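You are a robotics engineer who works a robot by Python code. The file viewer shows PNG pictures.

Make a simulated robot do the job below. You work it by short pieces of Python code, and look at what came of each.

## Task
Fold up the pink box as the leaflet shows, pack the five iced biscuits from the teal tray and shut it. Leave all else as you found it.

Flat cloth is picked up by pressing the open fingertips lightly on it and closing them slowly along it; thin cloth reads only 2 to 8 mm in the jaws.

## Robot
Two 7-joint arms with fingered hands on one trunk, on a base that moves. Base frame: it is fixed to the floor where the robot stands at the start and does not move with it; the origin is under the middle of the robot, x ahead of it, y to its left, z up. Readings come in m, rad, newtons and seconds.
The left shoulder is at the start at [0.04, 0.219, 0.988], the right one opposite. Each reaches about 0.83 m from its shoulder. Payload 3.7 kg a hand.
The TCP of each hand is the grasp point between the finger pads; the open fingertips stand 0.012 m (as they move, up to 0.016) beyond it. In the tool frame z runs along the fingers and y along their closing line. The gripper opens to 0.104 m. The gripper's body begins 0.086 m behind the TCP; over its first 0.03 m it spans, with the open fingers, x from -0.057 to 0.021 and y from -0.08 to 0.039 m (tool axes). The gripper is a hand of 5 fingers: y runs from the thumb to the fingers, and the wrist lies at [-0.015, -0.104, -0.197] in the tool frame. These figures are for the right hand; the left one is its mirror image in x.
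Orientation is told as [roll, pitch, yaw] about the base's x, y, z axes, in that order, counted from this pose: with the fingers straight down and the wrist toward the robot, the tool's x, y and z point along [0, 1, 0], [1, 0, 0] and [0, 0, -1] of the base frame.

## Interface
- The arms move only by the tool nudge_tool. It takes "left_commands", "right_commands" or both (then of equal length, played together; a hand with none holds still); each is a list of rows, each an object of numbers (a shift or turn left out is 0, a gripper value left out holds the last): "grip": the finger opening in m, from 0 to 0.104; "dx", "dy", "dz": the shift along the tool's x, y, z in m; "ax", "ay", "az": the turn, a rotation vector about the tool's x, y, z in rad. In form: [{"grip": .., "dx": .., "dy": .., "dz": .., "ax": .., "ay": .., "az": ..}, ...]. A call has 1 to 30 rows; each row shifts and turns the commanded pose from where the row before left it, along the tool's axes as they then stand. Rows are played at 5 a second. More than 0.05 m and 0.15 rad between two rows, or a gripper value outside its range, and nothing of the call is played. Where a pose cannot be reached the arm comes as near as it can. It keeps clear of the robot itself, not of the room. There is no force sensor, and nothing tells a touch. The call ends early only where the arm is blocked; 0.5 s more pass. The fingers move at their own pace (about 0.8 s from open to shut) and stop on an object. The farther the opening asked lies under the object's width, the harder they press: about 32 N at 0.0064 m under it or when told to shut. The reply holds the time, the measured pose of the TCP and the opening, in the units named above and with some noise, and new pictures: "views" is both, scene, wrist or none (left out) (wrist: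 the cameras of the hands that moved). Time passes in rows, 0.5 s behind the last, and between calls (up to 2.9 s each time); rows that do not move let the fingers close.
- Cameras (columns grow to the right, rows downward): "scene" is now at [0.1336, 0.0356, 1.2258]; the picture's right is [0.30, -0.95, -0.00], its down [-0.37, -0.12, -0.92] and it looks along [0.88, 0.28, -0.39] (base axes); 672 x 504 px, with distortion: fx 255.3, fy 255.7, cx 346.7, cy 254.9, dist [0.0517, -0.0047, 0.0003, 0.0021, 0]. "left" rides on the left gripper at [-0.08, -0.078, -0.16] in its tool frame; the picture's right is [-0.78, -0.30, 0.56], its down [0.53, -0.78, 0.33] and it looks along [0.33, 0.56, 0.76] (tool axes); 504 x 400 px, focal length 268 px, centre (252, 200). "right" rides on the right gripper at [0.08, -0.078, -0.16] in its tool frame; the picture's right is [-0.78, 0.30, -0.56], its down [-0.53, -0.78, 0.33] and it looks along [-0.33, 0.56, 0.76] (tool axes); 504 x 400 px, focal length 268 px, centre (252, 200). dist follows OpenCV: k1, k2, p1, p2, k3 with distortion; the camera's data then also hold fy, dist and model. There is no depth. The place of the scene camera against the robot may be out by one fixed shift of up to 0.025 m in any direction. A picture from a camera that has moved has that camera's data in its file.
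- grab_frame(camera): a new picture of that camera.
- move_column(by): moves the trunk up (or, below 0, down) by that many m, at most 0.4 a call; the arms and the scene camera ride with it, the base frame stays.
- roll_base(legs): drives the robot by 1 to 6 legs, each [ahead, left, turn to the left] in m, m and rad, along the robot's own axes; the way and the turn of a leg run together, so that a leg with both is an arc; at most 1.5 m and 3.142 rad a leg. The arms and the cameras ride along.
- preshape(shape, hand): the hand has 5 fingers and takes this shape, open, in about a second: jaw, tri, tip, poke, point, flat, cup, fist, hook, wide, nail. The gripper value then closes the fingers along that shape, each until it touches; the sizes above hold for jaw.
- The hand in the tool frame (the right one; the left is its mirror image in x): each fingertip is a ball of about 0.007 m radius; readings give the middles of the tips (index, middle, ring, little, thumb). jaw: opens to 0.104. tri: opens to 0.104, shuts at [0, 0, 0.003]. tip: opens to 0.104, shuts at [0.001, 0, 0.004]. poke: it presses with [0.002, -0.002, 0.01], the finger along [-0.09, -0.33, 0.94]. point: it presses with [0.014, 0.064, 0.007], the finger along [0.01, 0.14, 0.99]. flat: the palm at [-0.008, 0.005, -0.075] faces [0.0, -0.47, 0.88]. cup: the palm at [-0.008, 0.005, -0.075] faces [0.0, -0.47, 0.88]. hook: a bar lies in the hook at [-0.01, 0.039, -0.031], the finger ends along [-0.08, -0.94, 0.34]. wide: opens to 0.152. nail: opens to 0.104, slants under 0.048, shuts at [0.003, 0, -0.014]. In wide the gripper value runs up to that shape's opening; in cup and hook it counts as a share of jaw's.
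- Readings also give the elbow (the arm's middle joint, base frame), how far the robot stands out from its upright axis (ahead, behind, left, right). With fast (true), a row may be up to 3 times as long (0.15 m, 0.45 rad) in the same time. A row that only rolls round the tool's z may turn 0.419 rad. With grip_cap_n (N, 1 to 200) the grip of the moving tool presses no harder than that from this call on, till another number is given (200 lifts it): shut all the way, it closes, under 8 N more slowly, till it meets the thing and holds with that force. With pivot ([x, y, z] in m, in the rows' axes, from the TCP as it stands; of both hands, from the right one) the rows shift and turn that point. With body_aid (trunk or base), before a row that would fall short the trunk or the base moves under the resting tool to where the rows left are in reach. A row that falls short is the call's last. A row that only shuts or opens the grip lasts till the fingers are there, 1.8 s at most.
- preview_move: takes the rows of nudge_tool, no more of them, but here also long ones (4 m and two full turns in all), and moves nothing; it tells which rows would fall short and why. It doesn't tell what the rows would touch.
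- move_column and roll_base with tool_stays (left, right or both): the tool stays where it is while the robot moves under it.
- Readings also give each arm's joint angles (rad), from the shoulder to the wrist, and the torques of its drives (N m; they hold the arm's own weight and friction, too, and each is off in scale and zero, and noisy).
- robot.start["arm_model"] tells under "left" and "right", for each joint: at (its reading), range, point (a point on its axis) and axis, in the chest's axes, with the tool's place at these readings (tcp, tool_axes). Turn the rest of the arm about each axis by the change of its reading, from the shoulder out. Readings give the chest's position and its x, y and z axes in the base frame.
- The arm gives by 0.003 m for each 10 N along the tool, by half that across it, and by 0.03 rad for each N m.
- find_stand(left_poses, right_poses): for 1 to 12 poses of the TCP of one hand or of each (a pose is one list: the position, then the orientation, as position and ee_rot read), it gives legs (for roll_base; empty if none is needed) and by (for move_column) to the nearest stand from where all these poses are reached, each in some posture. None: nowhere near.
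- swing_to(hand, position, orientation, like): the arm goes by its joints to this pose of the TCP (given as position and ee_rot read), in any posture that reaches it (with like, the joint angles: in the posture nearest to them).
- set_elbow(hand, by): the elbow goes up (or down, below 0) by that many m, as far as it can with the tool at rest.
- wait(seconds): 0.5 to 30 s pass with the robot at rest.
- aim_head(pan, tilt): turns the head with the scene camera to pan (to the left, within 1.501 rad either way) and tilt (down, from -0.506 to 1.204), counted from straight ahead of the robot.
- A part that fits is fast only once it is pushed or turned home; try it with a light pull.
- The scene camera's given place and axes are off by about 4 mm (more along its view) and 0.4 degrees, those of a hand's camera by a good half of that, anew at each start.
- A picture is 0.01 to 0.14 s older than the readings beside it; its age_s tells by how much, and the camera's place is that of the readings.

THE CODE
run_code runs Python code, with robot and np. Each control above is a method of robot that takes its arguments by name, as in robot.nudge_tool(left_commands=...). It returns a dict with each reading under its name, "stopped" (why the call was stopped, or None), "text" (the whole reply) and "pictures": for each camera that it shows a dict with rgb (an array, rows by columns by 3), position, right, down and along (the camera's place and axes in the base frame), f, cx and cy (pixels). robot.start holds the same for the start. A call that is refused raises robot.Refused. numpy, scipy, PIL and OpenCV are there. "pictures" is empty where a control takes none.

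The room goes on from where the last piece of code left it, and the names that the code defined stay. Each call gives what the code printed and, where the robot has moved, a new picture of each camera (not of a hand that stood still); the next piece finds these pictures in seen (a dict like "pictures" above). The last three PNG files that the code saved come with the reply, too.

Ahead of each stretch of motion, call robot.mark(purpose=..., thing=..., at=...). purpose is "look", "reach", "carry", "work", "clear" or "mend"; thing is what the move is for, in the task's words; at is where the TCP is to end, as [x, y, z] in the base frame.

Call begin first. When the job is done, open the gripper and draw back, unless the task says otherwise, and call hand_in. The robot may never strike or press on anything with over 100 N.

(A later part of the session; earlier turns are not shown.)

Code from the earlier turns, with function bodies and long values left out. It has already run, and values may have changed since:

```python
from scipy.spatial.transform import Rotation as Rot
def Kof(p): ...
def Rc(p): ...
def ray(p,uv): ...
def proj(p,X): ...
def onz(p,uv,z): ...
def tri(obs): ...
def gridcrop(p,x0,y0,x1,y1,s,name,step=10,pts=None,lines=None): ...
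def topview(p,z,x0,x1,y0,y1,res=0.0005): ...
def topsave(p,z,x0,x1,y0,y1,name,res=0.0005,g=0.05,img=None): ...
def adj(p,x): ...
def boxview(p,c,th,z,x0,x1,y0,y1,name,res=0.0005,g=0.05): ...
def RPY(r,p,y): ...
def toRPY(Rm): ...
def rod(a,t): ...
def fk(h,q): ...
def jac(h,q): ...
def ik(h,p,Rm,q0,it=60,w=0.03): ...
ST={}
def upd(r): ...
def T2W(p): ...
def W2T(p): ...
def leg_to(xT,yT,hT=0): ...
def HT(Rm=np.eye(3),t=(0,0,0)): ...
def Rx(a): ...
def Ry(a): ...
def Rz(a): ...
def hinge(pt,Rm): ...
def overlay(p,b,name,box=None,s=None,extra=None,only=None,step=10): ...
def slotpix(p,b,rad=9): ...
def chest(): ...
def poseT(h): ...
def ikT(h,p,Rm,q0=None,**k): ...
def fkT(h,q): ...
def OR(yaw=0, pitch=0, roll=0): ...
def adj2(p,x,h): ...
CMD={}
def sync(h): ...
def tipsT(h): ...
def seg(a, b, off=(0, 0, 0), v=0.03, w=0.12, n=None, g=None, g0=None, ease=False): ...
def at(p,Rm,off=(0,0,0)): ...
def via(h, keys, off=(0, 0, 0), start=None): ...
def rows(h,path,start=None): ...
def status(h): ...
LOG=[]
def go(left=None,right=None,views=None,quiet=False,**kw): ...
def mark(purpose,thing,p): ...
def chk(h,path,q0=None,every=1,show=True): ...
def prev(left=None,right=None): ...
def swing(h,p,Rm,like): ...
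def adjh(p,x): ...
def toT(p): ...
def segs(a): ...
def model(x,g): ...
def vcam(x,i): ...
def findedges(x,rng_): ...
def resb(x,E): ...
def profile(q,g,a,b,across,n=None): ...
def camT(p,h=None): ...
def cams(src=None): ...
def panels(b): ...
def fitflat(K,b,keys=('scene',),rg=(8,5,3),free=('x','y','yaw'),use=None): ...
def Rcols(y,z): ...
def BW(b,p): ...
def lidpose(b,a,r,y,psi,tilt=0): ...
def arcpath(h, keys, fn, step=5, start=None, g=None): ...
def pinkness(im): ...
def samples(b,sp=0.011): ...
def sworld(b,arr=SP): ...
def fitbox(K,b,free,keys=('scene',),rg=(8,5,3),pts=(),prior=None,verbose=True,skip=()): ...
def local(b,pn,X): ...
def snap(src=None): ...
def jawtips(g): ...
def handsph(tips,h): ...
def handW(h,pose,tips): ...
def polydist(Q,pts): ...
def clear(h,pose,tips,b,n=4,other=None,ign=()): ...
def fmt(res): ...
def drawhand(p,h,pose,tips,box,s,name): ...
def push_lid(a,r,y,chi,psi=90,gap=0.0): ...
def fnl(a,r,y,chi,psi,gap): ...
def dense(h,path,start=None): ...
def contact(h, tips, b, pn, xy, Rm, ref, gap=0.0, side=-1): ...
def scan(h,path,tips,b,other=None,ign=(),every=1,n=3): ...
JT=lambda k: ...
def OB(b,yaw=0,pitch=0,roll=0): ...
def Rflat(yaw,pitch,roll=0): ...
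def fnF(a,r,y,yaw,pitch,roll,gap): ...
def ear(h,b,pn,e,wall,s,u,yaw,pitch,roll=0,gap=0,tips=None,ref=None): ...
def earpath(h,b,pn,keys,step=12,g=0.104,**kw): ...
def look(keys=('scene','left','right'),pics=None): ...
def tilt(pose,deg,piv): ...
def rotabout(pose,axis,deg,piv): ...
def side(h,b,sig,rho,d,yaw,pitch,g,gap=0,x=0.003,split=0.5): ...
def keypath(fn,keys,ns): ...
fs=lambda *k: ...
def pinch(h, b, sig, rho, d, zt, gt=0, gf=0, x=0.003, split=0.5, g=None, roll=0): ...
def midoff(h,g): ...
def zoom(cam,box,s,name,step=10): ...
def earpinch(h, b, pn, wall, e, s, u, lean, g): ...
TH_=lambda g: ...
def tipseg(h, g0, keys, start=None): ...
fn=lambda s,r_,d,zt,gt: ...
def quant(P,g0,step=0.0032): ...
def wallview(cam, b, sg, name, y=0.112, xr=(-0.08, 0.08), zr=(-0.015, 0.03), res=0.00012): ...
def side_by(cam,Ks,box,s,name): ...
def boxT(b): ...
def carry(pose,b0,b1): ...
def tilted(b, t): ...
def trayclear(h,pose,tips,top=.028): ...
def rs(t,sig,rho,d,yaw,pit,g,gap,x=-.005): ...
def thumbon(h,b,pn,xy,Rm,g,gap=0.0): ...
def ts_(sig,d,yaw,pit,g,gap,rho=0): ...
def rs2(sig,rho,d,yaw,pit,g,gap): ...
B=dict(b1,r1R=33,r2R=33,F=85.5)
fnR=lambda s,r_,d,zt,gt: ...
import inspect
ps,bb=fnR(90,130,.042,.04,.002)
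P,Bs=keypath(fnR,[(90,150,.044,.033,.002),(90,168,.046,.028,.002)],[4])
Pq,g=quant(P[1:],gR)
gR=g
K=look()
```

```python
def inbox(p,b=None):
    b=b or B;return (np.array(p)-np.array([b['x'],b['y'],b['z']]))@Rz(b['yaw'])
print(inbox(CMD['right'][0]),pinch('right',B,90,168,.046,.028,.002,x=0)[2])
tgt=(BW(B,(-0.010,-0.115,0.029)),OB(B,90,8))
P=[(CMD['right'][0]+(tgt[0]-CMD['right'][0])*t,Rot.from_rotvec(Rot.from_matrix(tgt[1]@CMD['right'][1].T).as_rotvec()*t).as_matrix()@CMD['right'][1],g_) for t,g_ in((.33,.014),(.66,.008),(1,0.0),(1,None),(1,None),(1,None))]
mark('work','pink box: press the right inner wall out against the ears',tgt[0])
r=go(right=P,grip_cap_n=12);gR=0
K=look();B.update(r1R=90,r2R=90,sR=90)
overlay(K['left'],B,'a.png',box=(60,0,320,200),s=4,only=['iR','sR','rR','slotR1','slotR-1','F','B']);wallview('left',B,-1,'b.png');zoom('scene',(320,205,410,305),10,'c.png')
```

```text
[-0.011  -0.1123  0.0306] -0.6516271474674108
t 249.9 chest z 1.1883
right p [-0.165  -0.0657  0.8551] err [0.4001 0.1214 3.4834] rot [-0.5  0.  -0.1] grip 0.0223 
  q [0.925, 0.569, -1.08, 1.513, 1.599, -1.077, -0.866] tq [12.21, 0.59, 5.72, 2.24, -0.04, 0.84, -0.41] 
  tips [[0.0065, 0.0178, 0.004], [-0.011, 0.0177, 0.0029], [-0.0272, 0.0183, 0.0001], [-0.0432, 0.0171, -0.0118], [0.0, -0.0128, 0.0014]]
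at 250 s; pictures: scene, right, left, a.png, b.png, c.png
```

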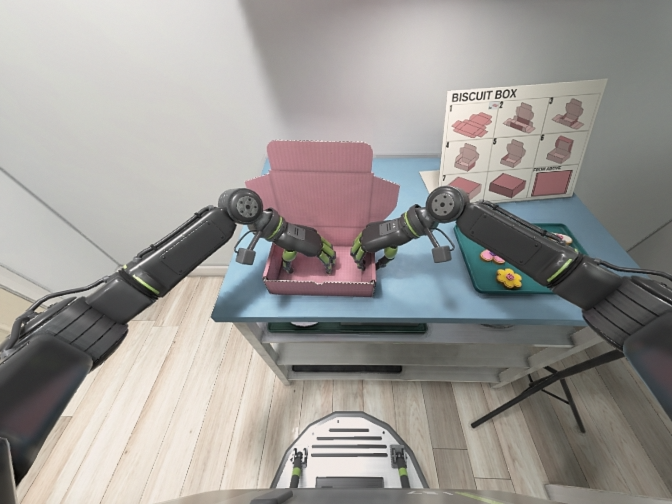

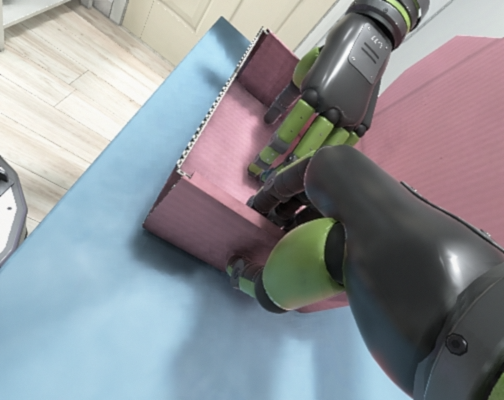

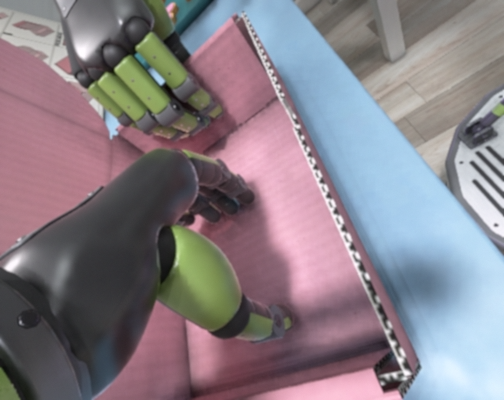

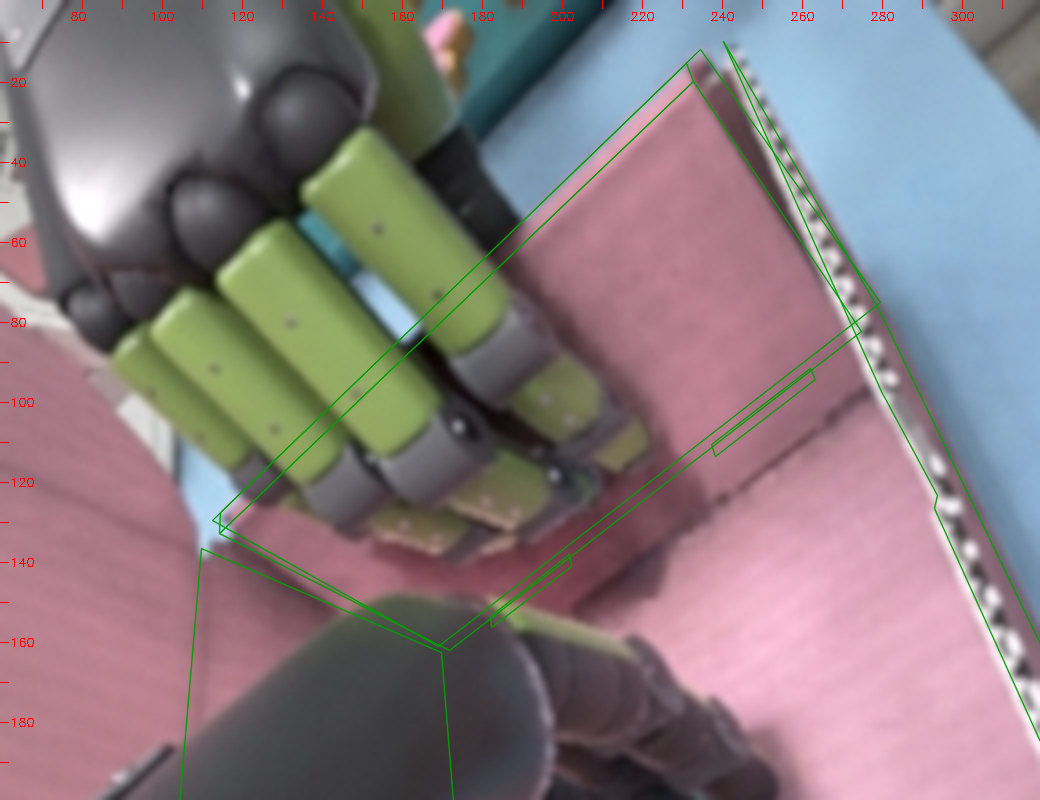

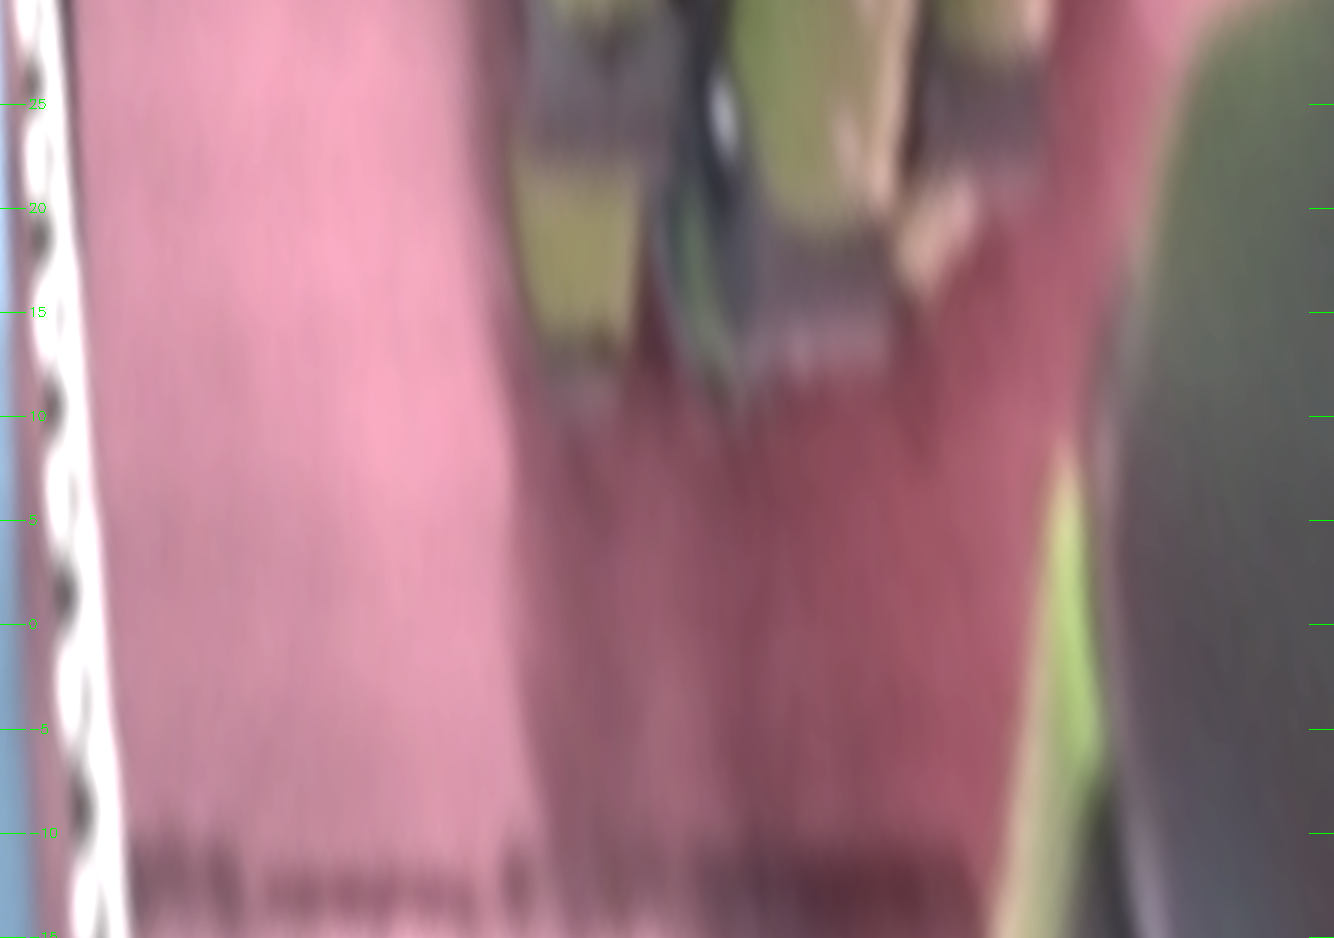

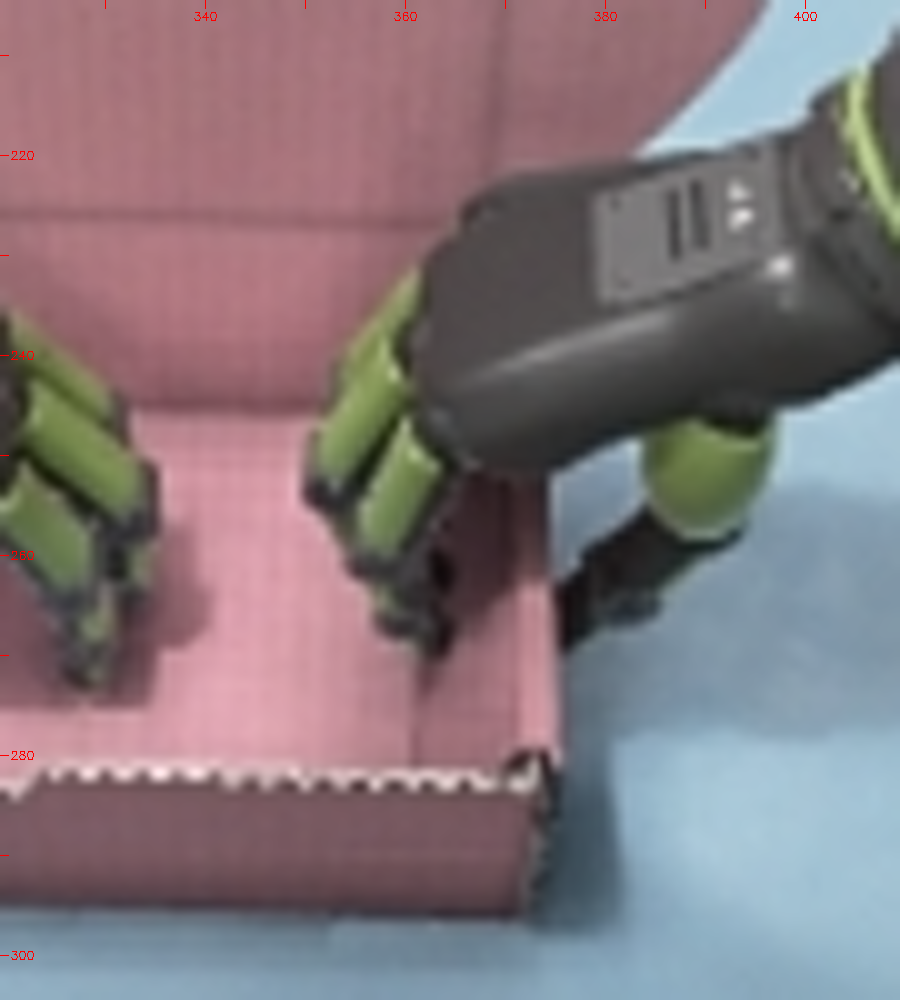

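```python
p0,R0=CMD['right']
P=[(p0+[0,0,.0015],R0,None),(p0+[0,0,.003],R0,None)]+[(p0+[0,0,.003],R0,None)]*5
r=go(right=P,grip_cap_n=12)
K=look()
overlay(K['left'],B,'a.png',box=(60,0,320,200),s=4,only=['iR','sR','rR','slotR1','slotR-1','F','B']);zoom('right',(100,130,400,340),4,'b.png');zoom('scene',(320,205,410,305),10,'c.png')
```

```text
t 251.4 chest z 1.1883
right p [-0.166  -0.066   0.8559] err [-0.5936 -0.148   1.2834] rot [ 5.7 -5.8 87.6] grip 0.0207 
  q [0.927, 0.571, -1.082, 1.517, 1.597, -1.079, -0.862] tq [13.56, 0.83, 6.96, 2.84, 0.15, 0.78, -0.43] 
  tips [[0.0065, 0.0178, 0.004], [-0.011, 0.0177, 0.0029], [-0.0272, 0.0183, 0.0001], [-0.0432, 0.0171, -0.0118], [0.0005, -0.0137, 0.0017]]
at 251 s; pictures: scene, a.png, b.png, c.png
```

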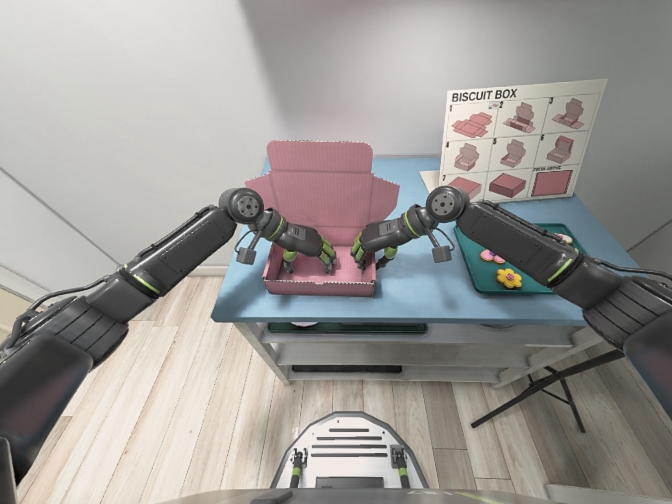

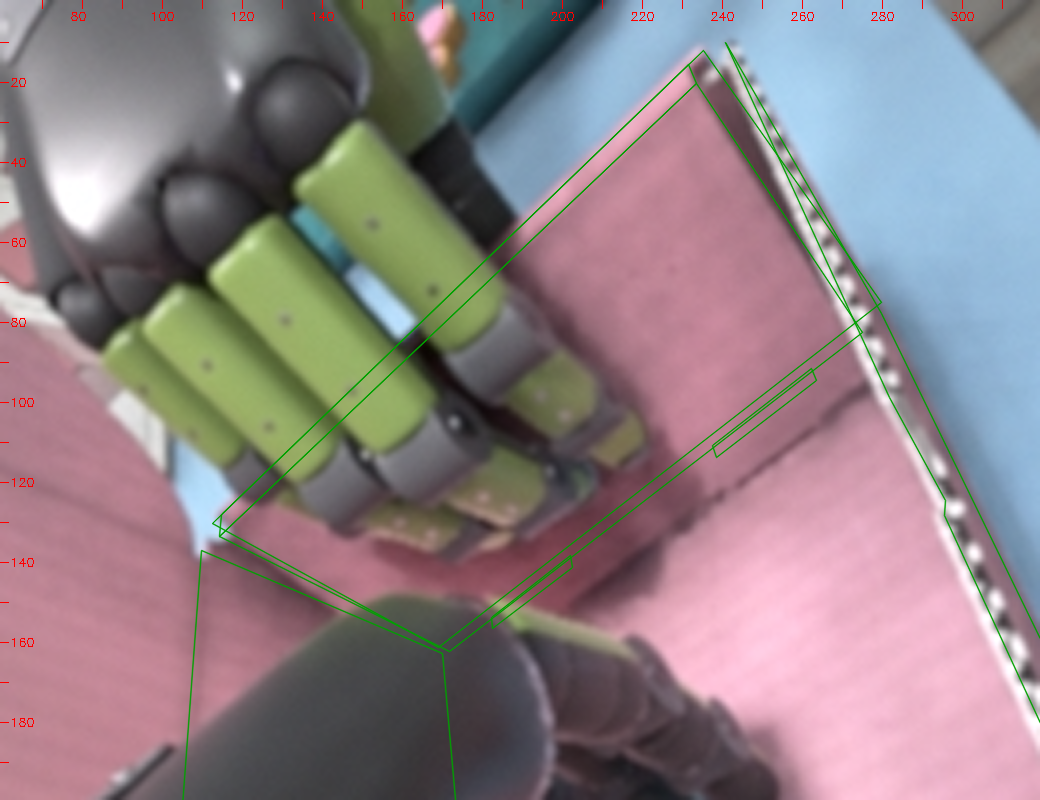

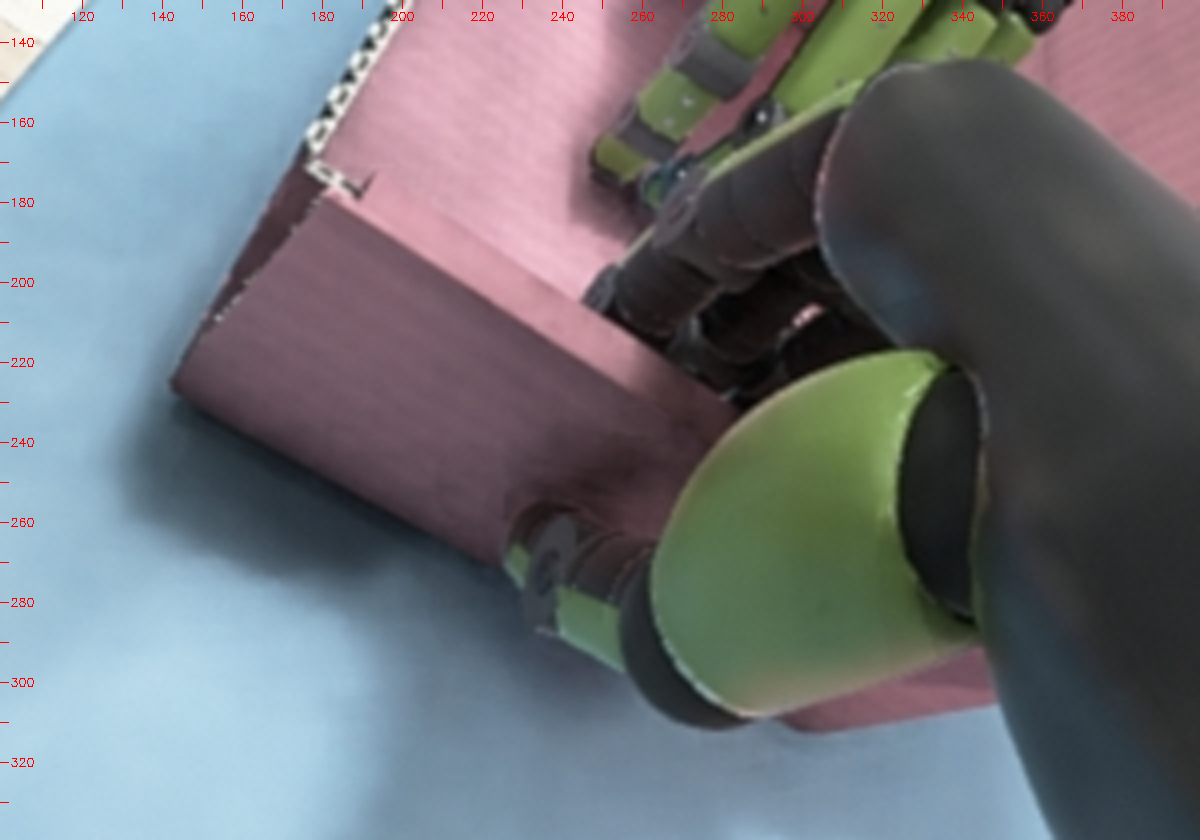

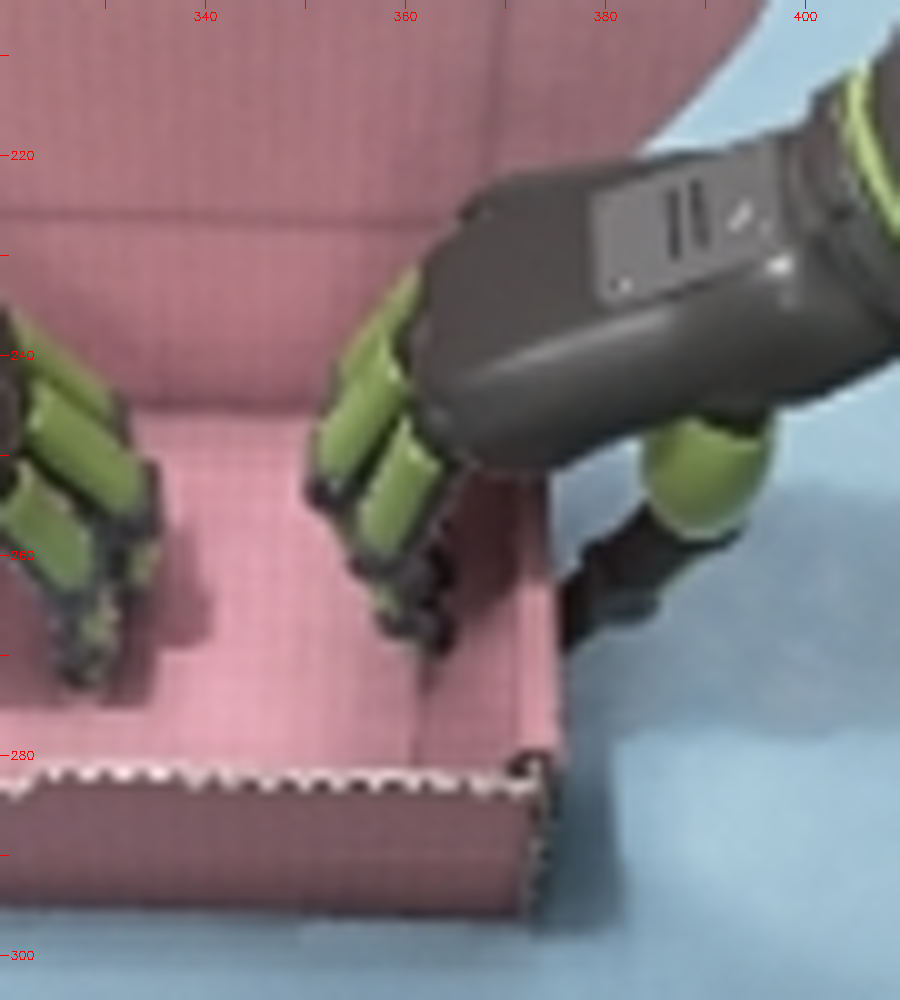

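```python
R0=np.array([[0,1,0],[1,0,0],[0,0,-1.]])
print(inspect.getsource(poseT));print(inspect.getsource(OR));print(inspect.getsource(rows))
status('right');status('left')
import types,dis
G=set()
def names(co):
    s={i.argval for i in dis.get_instructions(co) if i.opname=='LOAD_GLOBAL'}
    for c in co.co_consts:
        if isinstance(c,types.CodeType):s|=names(c)
    return s
for n_,f_ in list(globals().items()):
    if isinstance(f_,types.FunctionType) and f_.__globals__ is globals():G|=names(f_.__code__)
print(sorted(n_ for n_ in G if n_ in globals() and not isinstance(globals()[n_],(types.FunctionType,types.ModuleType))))
```

```text
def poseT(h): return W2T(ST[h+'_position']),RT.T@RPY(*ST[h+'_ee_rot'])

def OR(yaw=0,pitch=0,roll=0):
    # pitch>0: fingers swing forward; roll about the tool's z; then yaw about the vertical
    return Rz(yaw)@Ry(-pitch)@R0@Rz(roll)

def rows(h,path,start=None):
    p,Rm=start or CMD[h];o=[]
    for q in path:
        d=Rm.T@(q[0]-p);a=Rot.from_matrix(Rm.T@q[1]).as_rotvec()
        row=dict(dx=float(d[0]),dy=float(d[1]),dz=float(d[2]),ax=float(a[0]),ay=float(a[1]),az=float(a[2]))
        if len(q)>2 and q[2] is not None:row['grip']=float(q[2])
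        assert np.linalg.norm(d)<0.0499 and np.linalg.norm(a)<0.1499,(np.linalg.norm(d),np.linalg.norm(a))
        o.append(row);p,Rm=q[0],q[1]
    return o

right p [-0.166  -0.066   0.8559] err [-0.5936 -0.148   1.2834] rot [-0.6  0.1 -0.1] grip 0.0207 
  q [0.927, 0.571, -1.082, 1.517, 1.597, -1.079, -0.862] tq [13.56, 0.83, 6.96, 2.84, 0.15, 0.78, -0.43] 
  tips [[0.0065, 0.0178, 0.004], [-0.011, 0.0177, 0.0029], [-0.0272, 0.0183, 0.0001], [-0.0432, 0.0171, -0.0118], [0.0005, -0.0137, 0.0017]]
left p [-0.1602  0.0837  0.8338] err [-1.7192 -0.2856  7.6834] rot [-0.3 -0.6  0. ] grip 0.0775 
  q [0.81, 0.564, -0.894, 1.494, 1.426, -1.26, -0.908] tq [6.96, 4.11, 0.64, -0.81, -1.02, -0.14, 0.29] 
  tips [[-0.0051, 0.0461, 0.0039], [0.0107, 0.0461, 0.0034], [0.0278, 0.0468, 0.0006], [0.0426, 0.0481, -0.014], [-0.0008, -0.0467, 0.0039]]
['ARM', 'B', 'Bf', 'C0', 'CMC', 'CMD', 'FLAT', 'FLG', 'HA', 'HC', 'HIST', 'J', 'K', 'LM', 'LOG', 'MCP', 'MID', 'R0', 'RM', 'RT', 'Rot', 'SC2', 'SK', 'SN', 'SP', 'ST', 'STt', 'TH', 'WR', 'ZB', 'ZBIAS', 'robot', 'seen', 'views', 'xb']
at 251 s; pictures: none, as the robot has not moved
```

```python
for s_ in LOG[-45:]:
    pl=W2T(s_['left_position']);pr=W2T(s_['right_position'])
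    print(round(s_['time_s'],1),'L',pl.round(4),s_['left_grip_width'],[t[1] for t in s_['left_fingertips']],'R',pr.round(4),s_['right_grip_width'])
print(tipsT('right'));print(inbox(tipsT('right')))
zoom('left',(200,0,300,140),8,'a.png');zoom('left',(90,100,240,180),8,'b.png');zoom('right',(130,150,230,240),10,'c.png')
```

```text
159.0 L [-0.1807  0.2723  0.9006] 0.0512 [0.0327, 0.035, 0.0293, 0.0295, -0.0317] R [-0.256   0.1111  0.895 ] 0.0497
160.4 L [-0.1806  0.2726  0.9001] 0.0576 [0.0357, 0.0368, 0.0378, 0.0396, -0.0374] R [-0.23    0.1157  0.8948] 0.0497
163.7 L [-0.1805  0.2728  0.9003] 0.0595 [0.0371, 0.0368, 0.0378, 0.0396, -0.0376] R [-0.0925  0.0499  0.8515] 0.035
165.9 L [-0.1813  0.2728  0.9004] 0.0595 [0.0371, 0.0368, 0.0378, 0.0396, -0.0376] R [-0.0913  0.0505  0.8541] 0.0
167.6 L [-0.1817  0.2724  0.9005] 0.0596 [0.0371, 0.0376, 0.0378, 0.0396, -0.0376] R [-0.0981  0.0496  0.8383] 0.0
169.9 L [-0.1808  0.2636  0.875 ] 0.0443 [0.0291, 0.0298, 0.0295, 0.0314, -0.0294] R [-0.0987  0.0493  0.8379] 0.0
171.6 L [-0.1806  0.2645  0.869 ] 0.0395 [0.027, 0.0298, 0.0243, 0.0258, -0.0227] R [-0.0995  0.0493  0.8386] 0.0
172.9 L [-0.1805  0.2618  0.8696] 0.0399 [0.0259, 0.0281, 0.0241, 0.0258, -0.0258] R [-0.0996  0.0492  0.8381] 0.0
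173.6 L [-0.1806  0.2618  0.8695] 0.0393 [0.0259, 0.0281, 0.0241, 0.0258, -0.0258] R [-0.0999  0.0489  0.8384] 0.0031
177.5 L [-0.1805  0.2618  0.8694] 0.0386 [0.0259, 0.0281, 0.0241, 0.0258, -0.0255] R [-0.1548  0.0292  0.8408] 0.0
178.9 L [-0.1813  0.2618  0.8661] 0.0354 [0.0234, 0.0252, 0.0236, 0.0234, -0.023] R [-0.1521  0.0312  0.835 ] 0.0
180.5 L [-0.1827  0.2721  0.8626] 0.0245 [0.0152, 0.0163, 0.0177, 0.0196, -0.0132] R [-0.1515  0.0313  0.8351] 0.0
181.9 L [-0.1832  0.2752  0.8614] 0.0147 [0.013, 0.0123, 0.0138, 0.013, -0.0072] R [-0.1518  0.031   0.835 ] 0.0
182.9 L [-0.1835  0.2767  0.8611] 0.0146 [0.0121, 0.0132, 0.0133, 0.013, -0.0084] R [-0.1521  0.0309  0.835 ] 0.0
184.8 L [-0.1835  0.2738  0.8708] 0.0323 [0.0228, 0.0231, 0.0209, 0.0247, -0.0236] R [-0.1521  0.0319  0.836 ] 0.0
186.9 L [-0.1821  0.2806  0.8613] 0.0166 [0.0125, 0.0133, 0.0139, 0.013, -0.0099] R [-0.1521  0.032   0.8361] 0.0
189.3 L [-0.1828  0.2798  0.8584] 0.0116 [0.0071, 0.0085, 0.0089, 0.0097, -0.0092] R [-0.152   0.0317  0.8362] 0.0
190.8 L [-0.181   0.2791  0.8454] 0.0131 [0.0086, 0.0104, 0.0102, 0.0113, -0.0106] R [-0.152   0.0318  0.8361] 0.0
192.7 L [-0.1808  0.2794  0.8587] 0.0183 [0.0106, 0.0124, 0.0117, 0.0132, -0.0131] R [-0.153   0.0317  0.8359] 0.0
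194.4 L [-0.181   0.2818  0.8468] 0.0127 [0.0102, 0.0112, 0.012, 0.0119, -0.0099] R [-0.1531  0.0317  0.836 ] 0.0
199.3 L [-0.1814  0.2815  0.8461] 0.0107 [0.0102, 0.0109, 0.011, 0.0121, -0.0091] R [-0.2707  0.2403  0.9014] 0.0918
201.4 L [-0.1815  0.2813  0.846 ] 0.0113 [0.0109, 0.0109, 0.011, 0.0121, -0.0103] R [-0.2695  0.2374  0.8887] 0.0912
203.5 L [-0.1827  0.281   0.8456] 0.0113 [0.0109, 0.0109, 0.011, 0.0121, -0.0103] R [-0.2685  0.2348  0.8879] 0.091
205.4 L [-0.1827  0.2802  0.8486] 0.0233 [0.0177, 0.0179, 0.0185, 0.0201, -0.0193] R [-0.2672  0.2335  0.8874] 0.091
206.9 L [-0.1823  0.2805  0.8488] 0.0236 [0.0177, 0.0179, 0.0185, 0.0201, -0.0193] R [-0.2652  0.2343  0.8908] 0.0914
210.0 L [-0.1819  0.2804  0.8475] 0.0236 [0.0177, 0.0179, 0.0185, 0.0201, -0.0193] R [-0.2005  0.0481  0.9322] 0.0916
212.3 L [-0.1825  0.2793  0.8711] 0.0038 [0.0095, 0.0076, 0.0033, 0.0054, -0.009] R [-0.2006  0.0483  0.9321] 0.0916
214.6 L [-0.1623  0.287   0.8721] 0.0011 [0.01, 0.0057, 0.0011, 0.0027, -0.0087] R [-0.2075 -0.1254  0.9185] 0.0646
220.0 L [-0.1765 -0.1304  0.8524] 0.0513 [0.0329, 0.0335, 0.0334, 0.0346, -0.0343] R [-0.2051 -0.2975  0.917 ] 0.0599
222.2 L [-0.1754 -0.1186  0.8533] 0.0 [0.0037, 0.0065, 0.0006, 0.0026, -0.0081] R [-0.2051 -0.2975  0.917 ] 0.0599
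224.1 L [-0.1741 -0.085   0.9478] 0.0 [0.0037, 0.0065, 0.0006, 0.0026, -0.0081] R [-0.1833 -0.2884  0.9104] 0.0496
225.2 L [-0.1742 -0.085   0.9478] 0.0 [0.004, 0.0052, 0.0006, 0.0026, -0.0081] R [-0.1818 -0.2347  0.9137] 0.0496
227.4 L [-0.1734 -0.1196  0.8526] 0.0 [0.0039, 0.0064, 0.0006, 0.0026, -0.0081] R [-0.1789 -0.2406  0.8836] 0.0496
229.9 L [-0.1588  0.0355  0.8341] 0.0781 [0.0459, 0.0433, 0.0468, 0.0435, -0.0477] R [-0.1792 -0.2404  0.8845] 0.0496
232.0 L [-0.1585  0.0369  0.8336] 0.0782 [0.0459, 0.0453, 0.0468, 0.0481, -0.0468] R [-0.1544 -0.1775  0.8693] 0.0587
233.5 L [-0.1586  0.0353  0.8337] 0.0697 [0.0414, 0.0428, 0.0468, 0.0481, -0.0398] R [-0.1562 -0.1371  0.9306] 0.0454
235.2 L [-0.1578  0.035   0.8353] 0.0744 [0.0427, 0.0463, 0.0468, 0.0481, -0.0409] R [-0.1544 -0.0469  0.9545] 0.0433
237.7 L [-0.159   0.0831  0.8342] 0.0743 [0.0465, 0.0456, 0.0468, 0.0481, -0.0483] R [-0.176  -0.2124  0.9484] 0.049
239.9 L [-0.1605  0.0836  0.8341] 0.0784 [0.0461, 0.0459, 0.0468, 0.0481, -0.0478] R [-0.1807 -0.2078  0.8682] 0.0425
242.6 L [-0.1603  0.0838  0.8341] 0.0786 [0.0461, 0.0459, 0.0468, 0.0481, -0.0478] R [-0.1688 -0.0607  0.913 ] 0.0509
244.8 L [-0.1603  0.0839  0.834 ] 0.0776 [0.0461, 0.0459, 0.0468, 0.0481, -0.0478] R [-0.1655 -0.0539  0.8716] 0.0423
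246.4 L [-0.1603  0.0837  0.8336] 0.0762 [0.0461, 0.0463, 0.0468, 0.0481, -0.0478] R [-0.1667 -0.0577  0.8623] 0.0329
248.2 L [-0.1601  0.0839  0.8342] 0.0794 [0.0461, 0.0458, 0.0468, 0.0481, -0.0478] R [-0.1655 -0.0637  0.8556] 0.0245
249.9 L [-0.1602  0.084   0.8338] 0.0757 [0.0461, 0.0458, 0.0468, 0.0481, -0.0467] R [-0.165  -0.0657  0.8551] 0.0223
251.4 L [-0.1602  0.0837  0.8338] 0.0775 [0.0461, 0.0461, 0.0468, 0.0481, -0.0467] R [-0.166  -0.066   0.8559] 0.0207
[[-0.1718 -0.0476  0.8542]
 [-0.1543 -0.0485  0.8553]
 [-0.1381 -0.0489  0.8581]
 [-0.1222 -0.0523  0.8697]
 [-0.167  -0.0793  0.8525]]
[[-0.0171 -0.097   0.0316]
 [ 0.0004 -0.0973  0.0327]
 [ 0.0166 -0.0971  0.0355]
 [ 0.0327 -0.0998  0.0471]
 [-0.0111 -0.1285  0.0298]]
at 251 s; pictures: a.png, b.png, c.png
```

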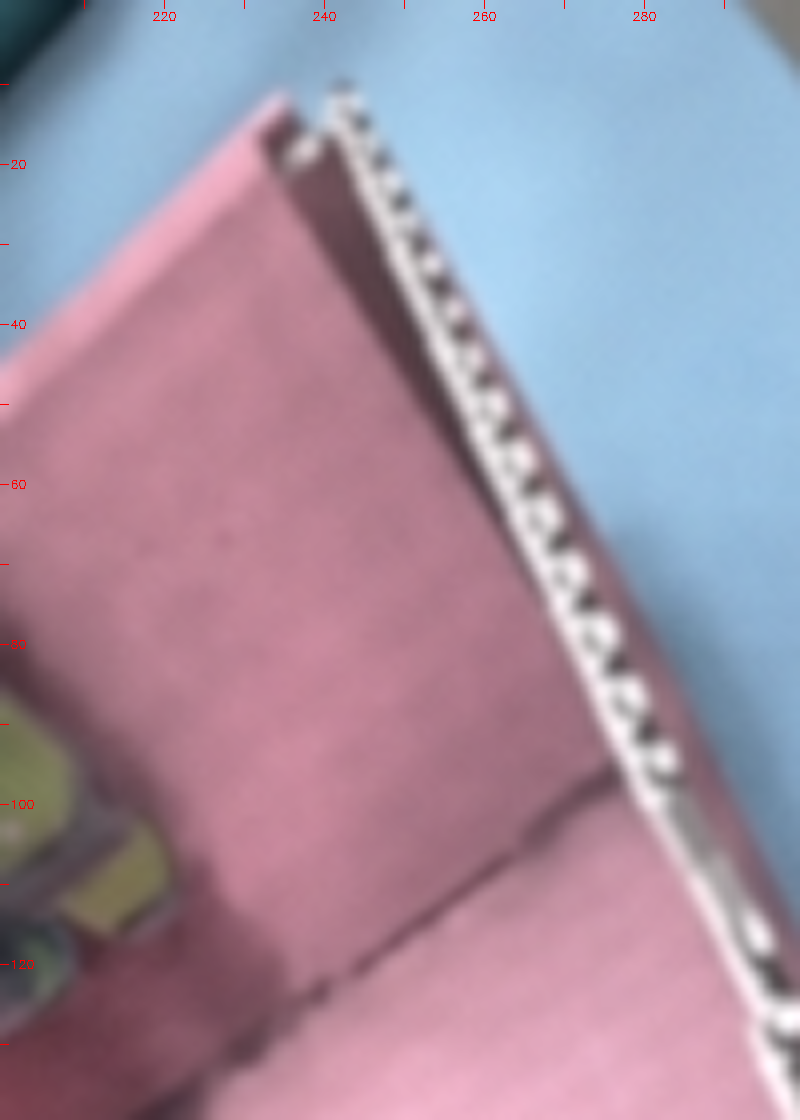

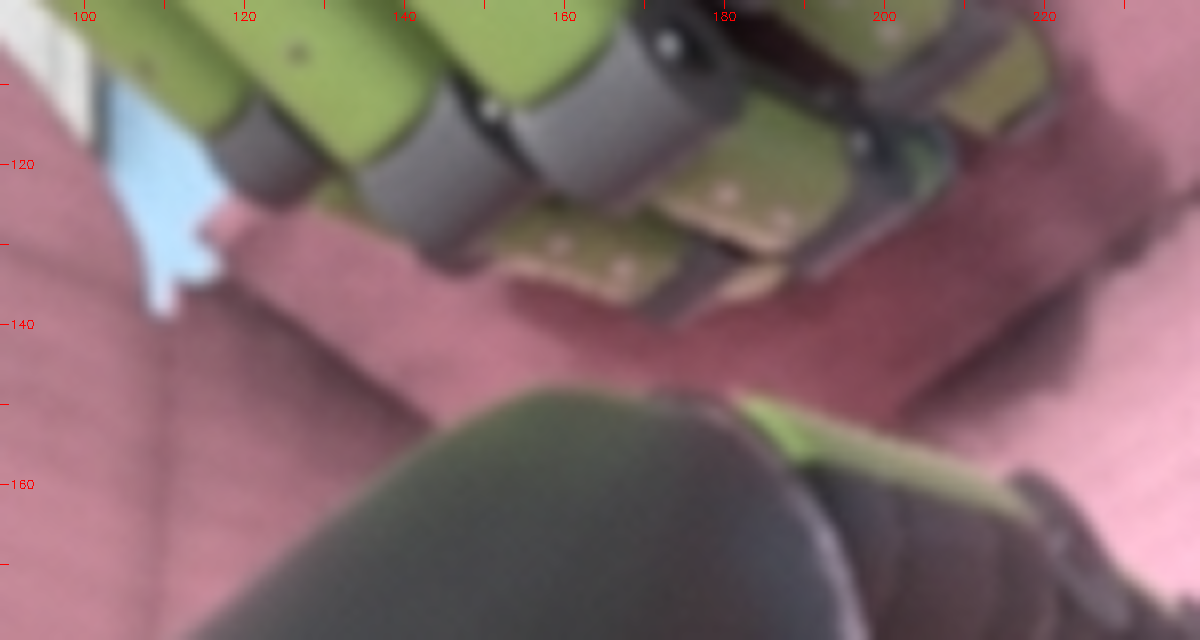

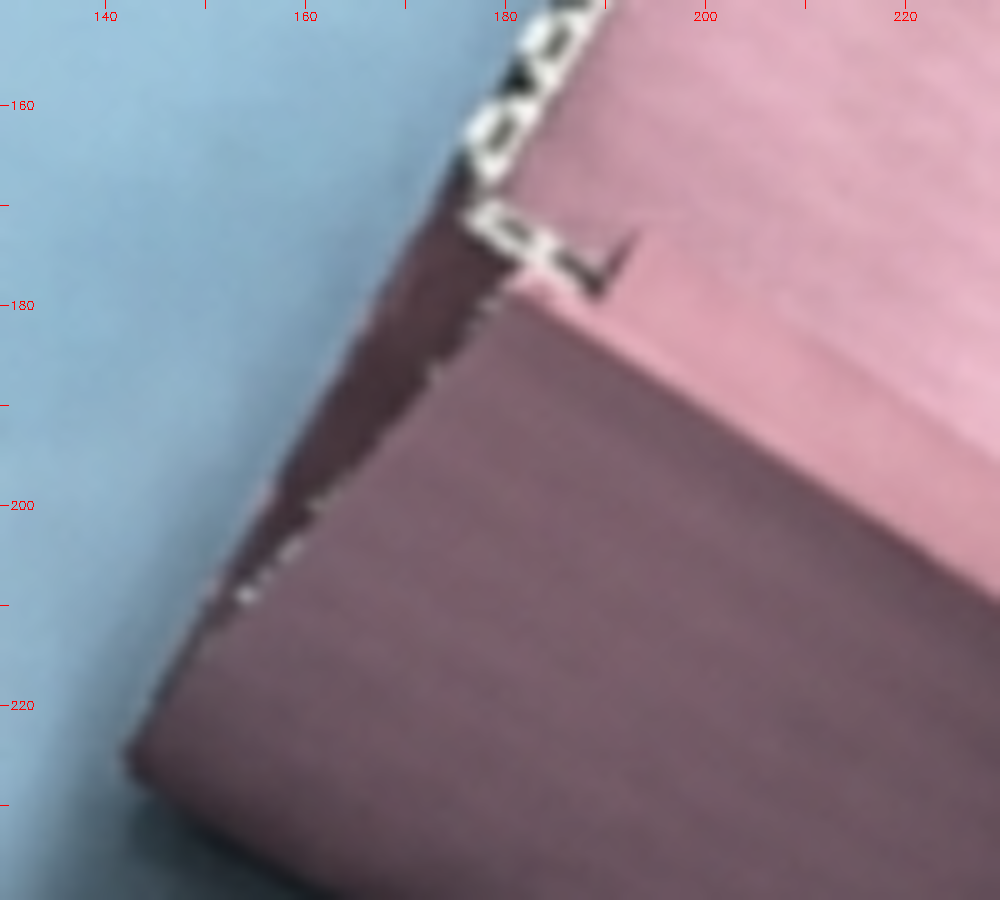

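```python
pa=CMD['right'][0]
P=[(pa+[0,-.001,.001],OB(B,90,10),0.0),(pa+[0,-.002,.002],OB(B,90,12),None)]+[(pa+[0,-.002,.002],OB(B,90,12),None)]*4
r=go(right=P,grip_cap_n=22);status('left')
K=look()
overlay(K['left'],B,'a.png',box=(60,0,320,200),s=4,only=['iR','sR','rR','slotR1','slotR-1','F','B']);zoom('right',(100,130,400,340),4,'b.png');zoom('scene',(320,205,410,305),10,'c.png')
```

```text
t 253.1 chest z 1.1893
right p [-0.1662 -0.0701  0.856 ] err [-0.7769 -2.2231 -0.6166] rot [-0.5 -0.1 -0.1] grip 0.0164 
  q [0.881, 0.59, -1.038, 1.51, 1.66, -1.051, -0.944] tq [15.43, -0.17, 8.76, 4.27, 1.05, 1.34, -0.27] 
  tips [[0.0071, 0.0112, 0.0033], [-0.0092, 0.012, 0.0015], [-0.0276, 0.0148, -0.0005], [-0.0419, 0.0145, -0.014], [0.0014, -0.0102, 0.0003]]
left p [-0.16    0.0832  0.8334] err [-1.5239 -0.7459  7.2834] rot [-0.7 -0.7  0. ] grip 0.0785 
  q [0.808, 0.565, -0.89, 1.494, 1.429, -1.258, -0.913] tq [5.89, 4.82, 0.74, -0.74, -1.02, -0.01, 0.17] 
  tips [[-0.0051, 0.0461, 0.0039], [0.0109, 0.0455, 0.0036], [0.0278, 0.0468, 0.0006], [0.0426, 0.0481, -0.014], [-0.0008, -0.0467, 0.0039]]
at 253 s; pictures: scene, right, a.png, b.png, c.png
```

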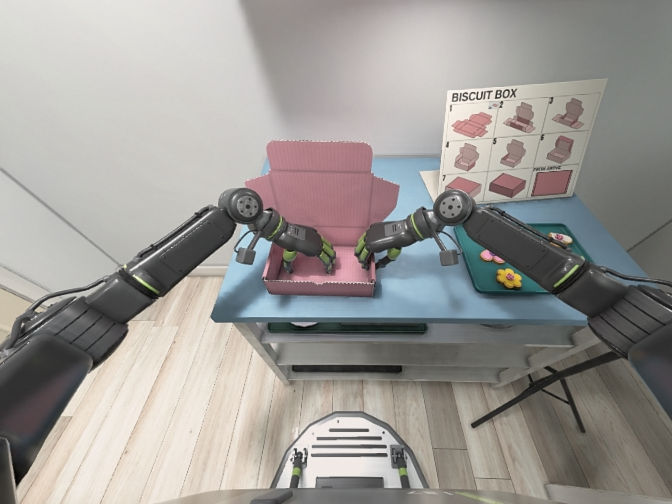

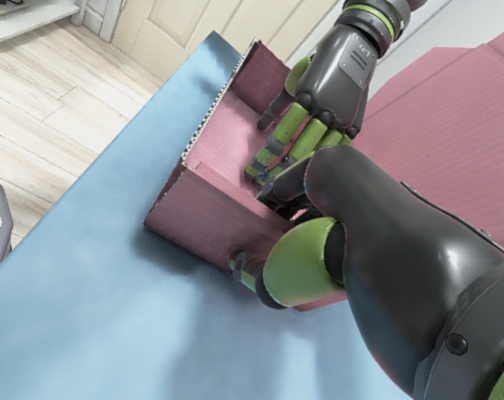

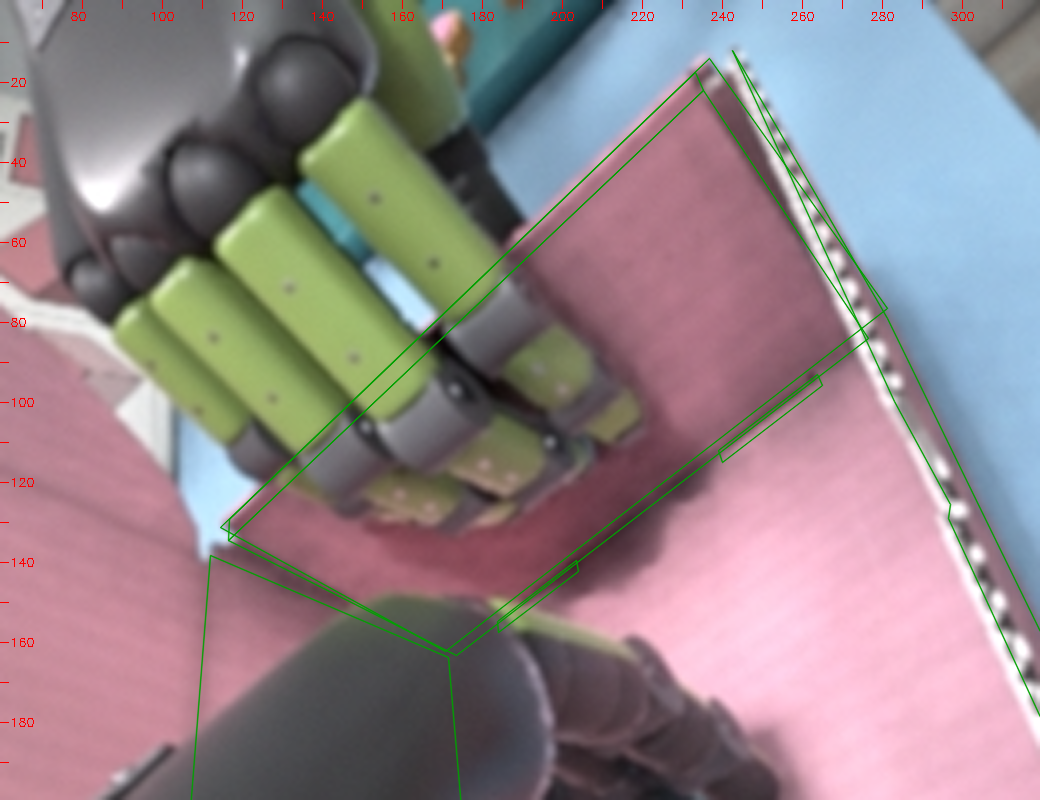

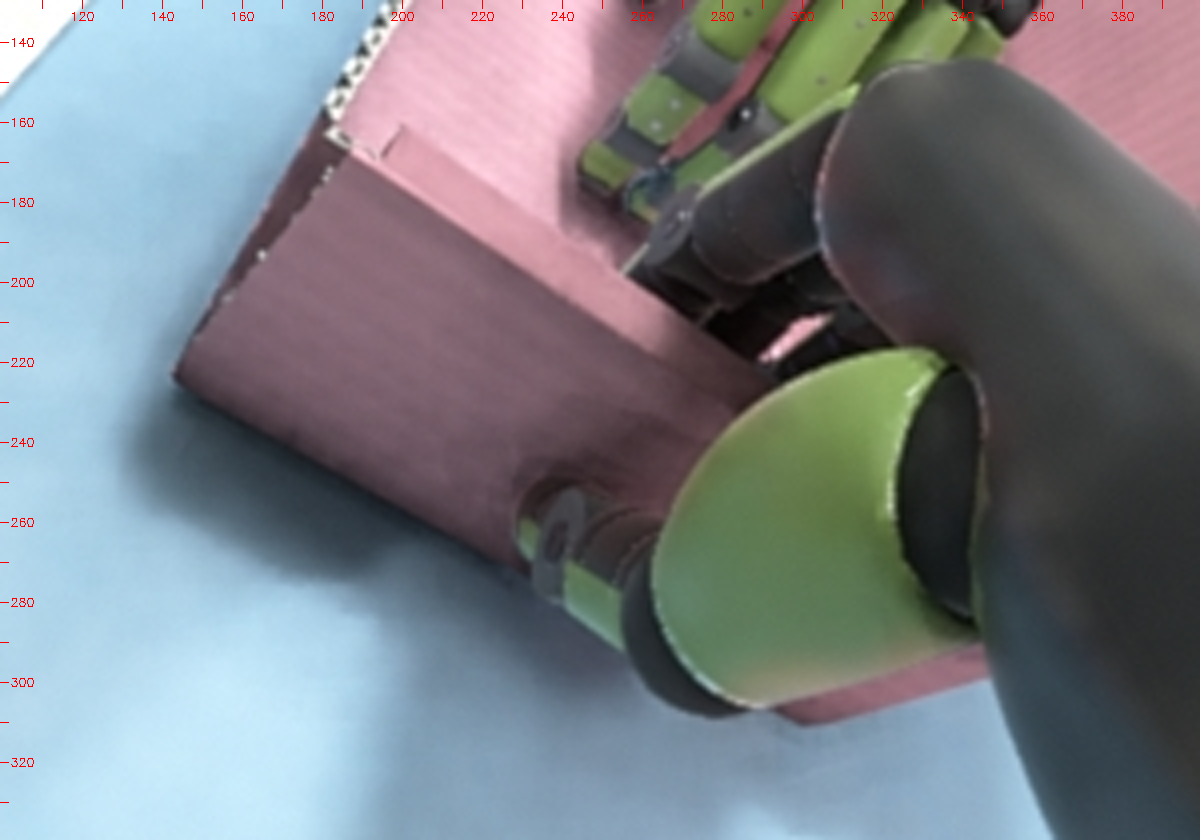

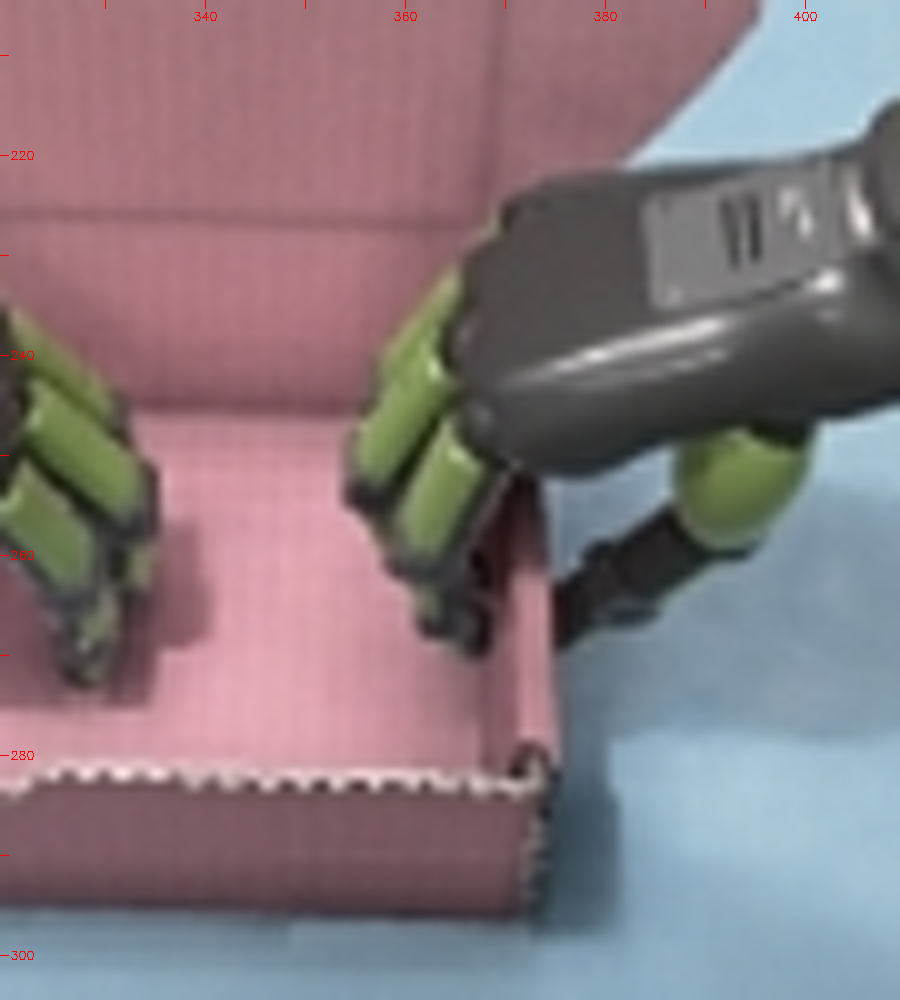

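```python
ixL=jawtips(.09)[0]*[-1,1,1]
Rp=OB(B,-17,12)
pL0,RL0=CMD['left']
off=np.zeros(3)
hov=at(BW(B,(-0.056,-0.111,0.088)),Rp,ixL)
PL=via('left',[(pL0+[0,0,.05],RL0,dict(g=.078)),(pL0+[-.02,-.005,.10],OB(B,-70,4),dict(g=.09)),(hov[0]+[0,.012,.018],OB(B,-24,11),{}),(hov[0],Rp,{})],off)
print(len(PL))
oth=handW('right',poseT('right'),np.array(ST['right_fingertips']))
B.update(r1R=80,r2R=100)
scan('left',PL,jawtips(.09),B,other=oth,n=4)
chk('left',PL,every=2)
```

```text
14
0 thumb/iL 12  thumb/rL 12  tip4/iL 16  tip1/base 17
1 thumb/iL 14  thumb/rL 15  tip4/iL 16  thumb/eFL 21
2 tip4/iL 18  thumb/iL 19  thumb/rL 19  tip4/rL 19
3 tip4/iL 24  tip4/rL 25  thumb/iL 29  thumb/rL 29
4 tip4/iL 35  tip4/rL 36  tip4/F 38  tip4/eFL 41
5 tip4/F 26  thumb/F 34  tip0/other-f1 47  tip4/iL 49
6 tip4/F 18  thumb/F 29  tip0/other-f1 39  tip0/F 58
7 tip4/F 19  thumb/F 30  tip0/other-f0 30  tip0/iR 54
8 tip0/other-f0 23  tip4/F 28  thumb/F 36  tip0/iR 44
9 tip0/other-f0 19  tip0/iR 37  tip0/rR 37  tip4/F 38
10 tip0/other-f0 19  tip0/rR 31  tip0/iR 31  tip0/eFR 36
11 tip1/other-f0 22  tip0/rR 27  tip0/iR 28  tip0/sR 32
12 tip0/rR 18  tip0/iR 19  tip1/other-f0 19  tip0/sR 23
13 tip0/rR 9  tip0/iR 10  tip0/sR 14  tip0/eFR 14
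0 [-0.158  0.084  0.851] [ 0.85  0.57 -0.91  1.5   1.45 -1.28 -0.88] err 0.000 0.00 mg 0.72 [-0.38  0.36  1.02]
2 [-0.165  0.082  0.893] [ 0.89  0.64 -0.91  1.64  1.46 -1.26 -0.7 ] err 0.000 0.00 mg 0.75 [-0.39  0.38  1.03]
4 [-0.178  0.079  0.926] [ 0.89  0.72 -0.89  1.82  1.4  -1.19 -0.41] err 0.000 0.00 mg 0.69 [-0.4   0.4   1.04]
6 [-0.201  0.049  0.925] [ 0.84  0.73 -0.94  2.03  1.09 -1.11  0.03] err 0.000 0.00 mg 0.49 [-0.41  0.4   1.03]
8 [-0.224  0.019  0.923] [ 0.79  0.66 -1.    2.19  0.73 -1.21  0.46] err 0.000 0.00 mg 0.33 [-0.41  0.38  1.01]
10 [-0.247 -0.011  0.922] [ 0.75  0.52 -1.09  2.28  0.39 -1.43  0.8 ] err 0.000 0.00 mg 0.23 [-0.4   0.34  0.99]
12 [-0.258 -0.031  0.912] [ 0.74  0.4  -1.21  2.28  0.16 -1.6   1.01] err 0.000 0.00 mg 0.23 [-0.39  0.31  0.97]
13 [-0.258 -0.037  0.903] [ 0.72  0.37 -1.25  2.25  0.09 -1.63  1.07] err 0.000 0.00 mg 0.26 [-0.39  0.3   0.97]
at 253 s; pictures: none, as the robot has not moved
```

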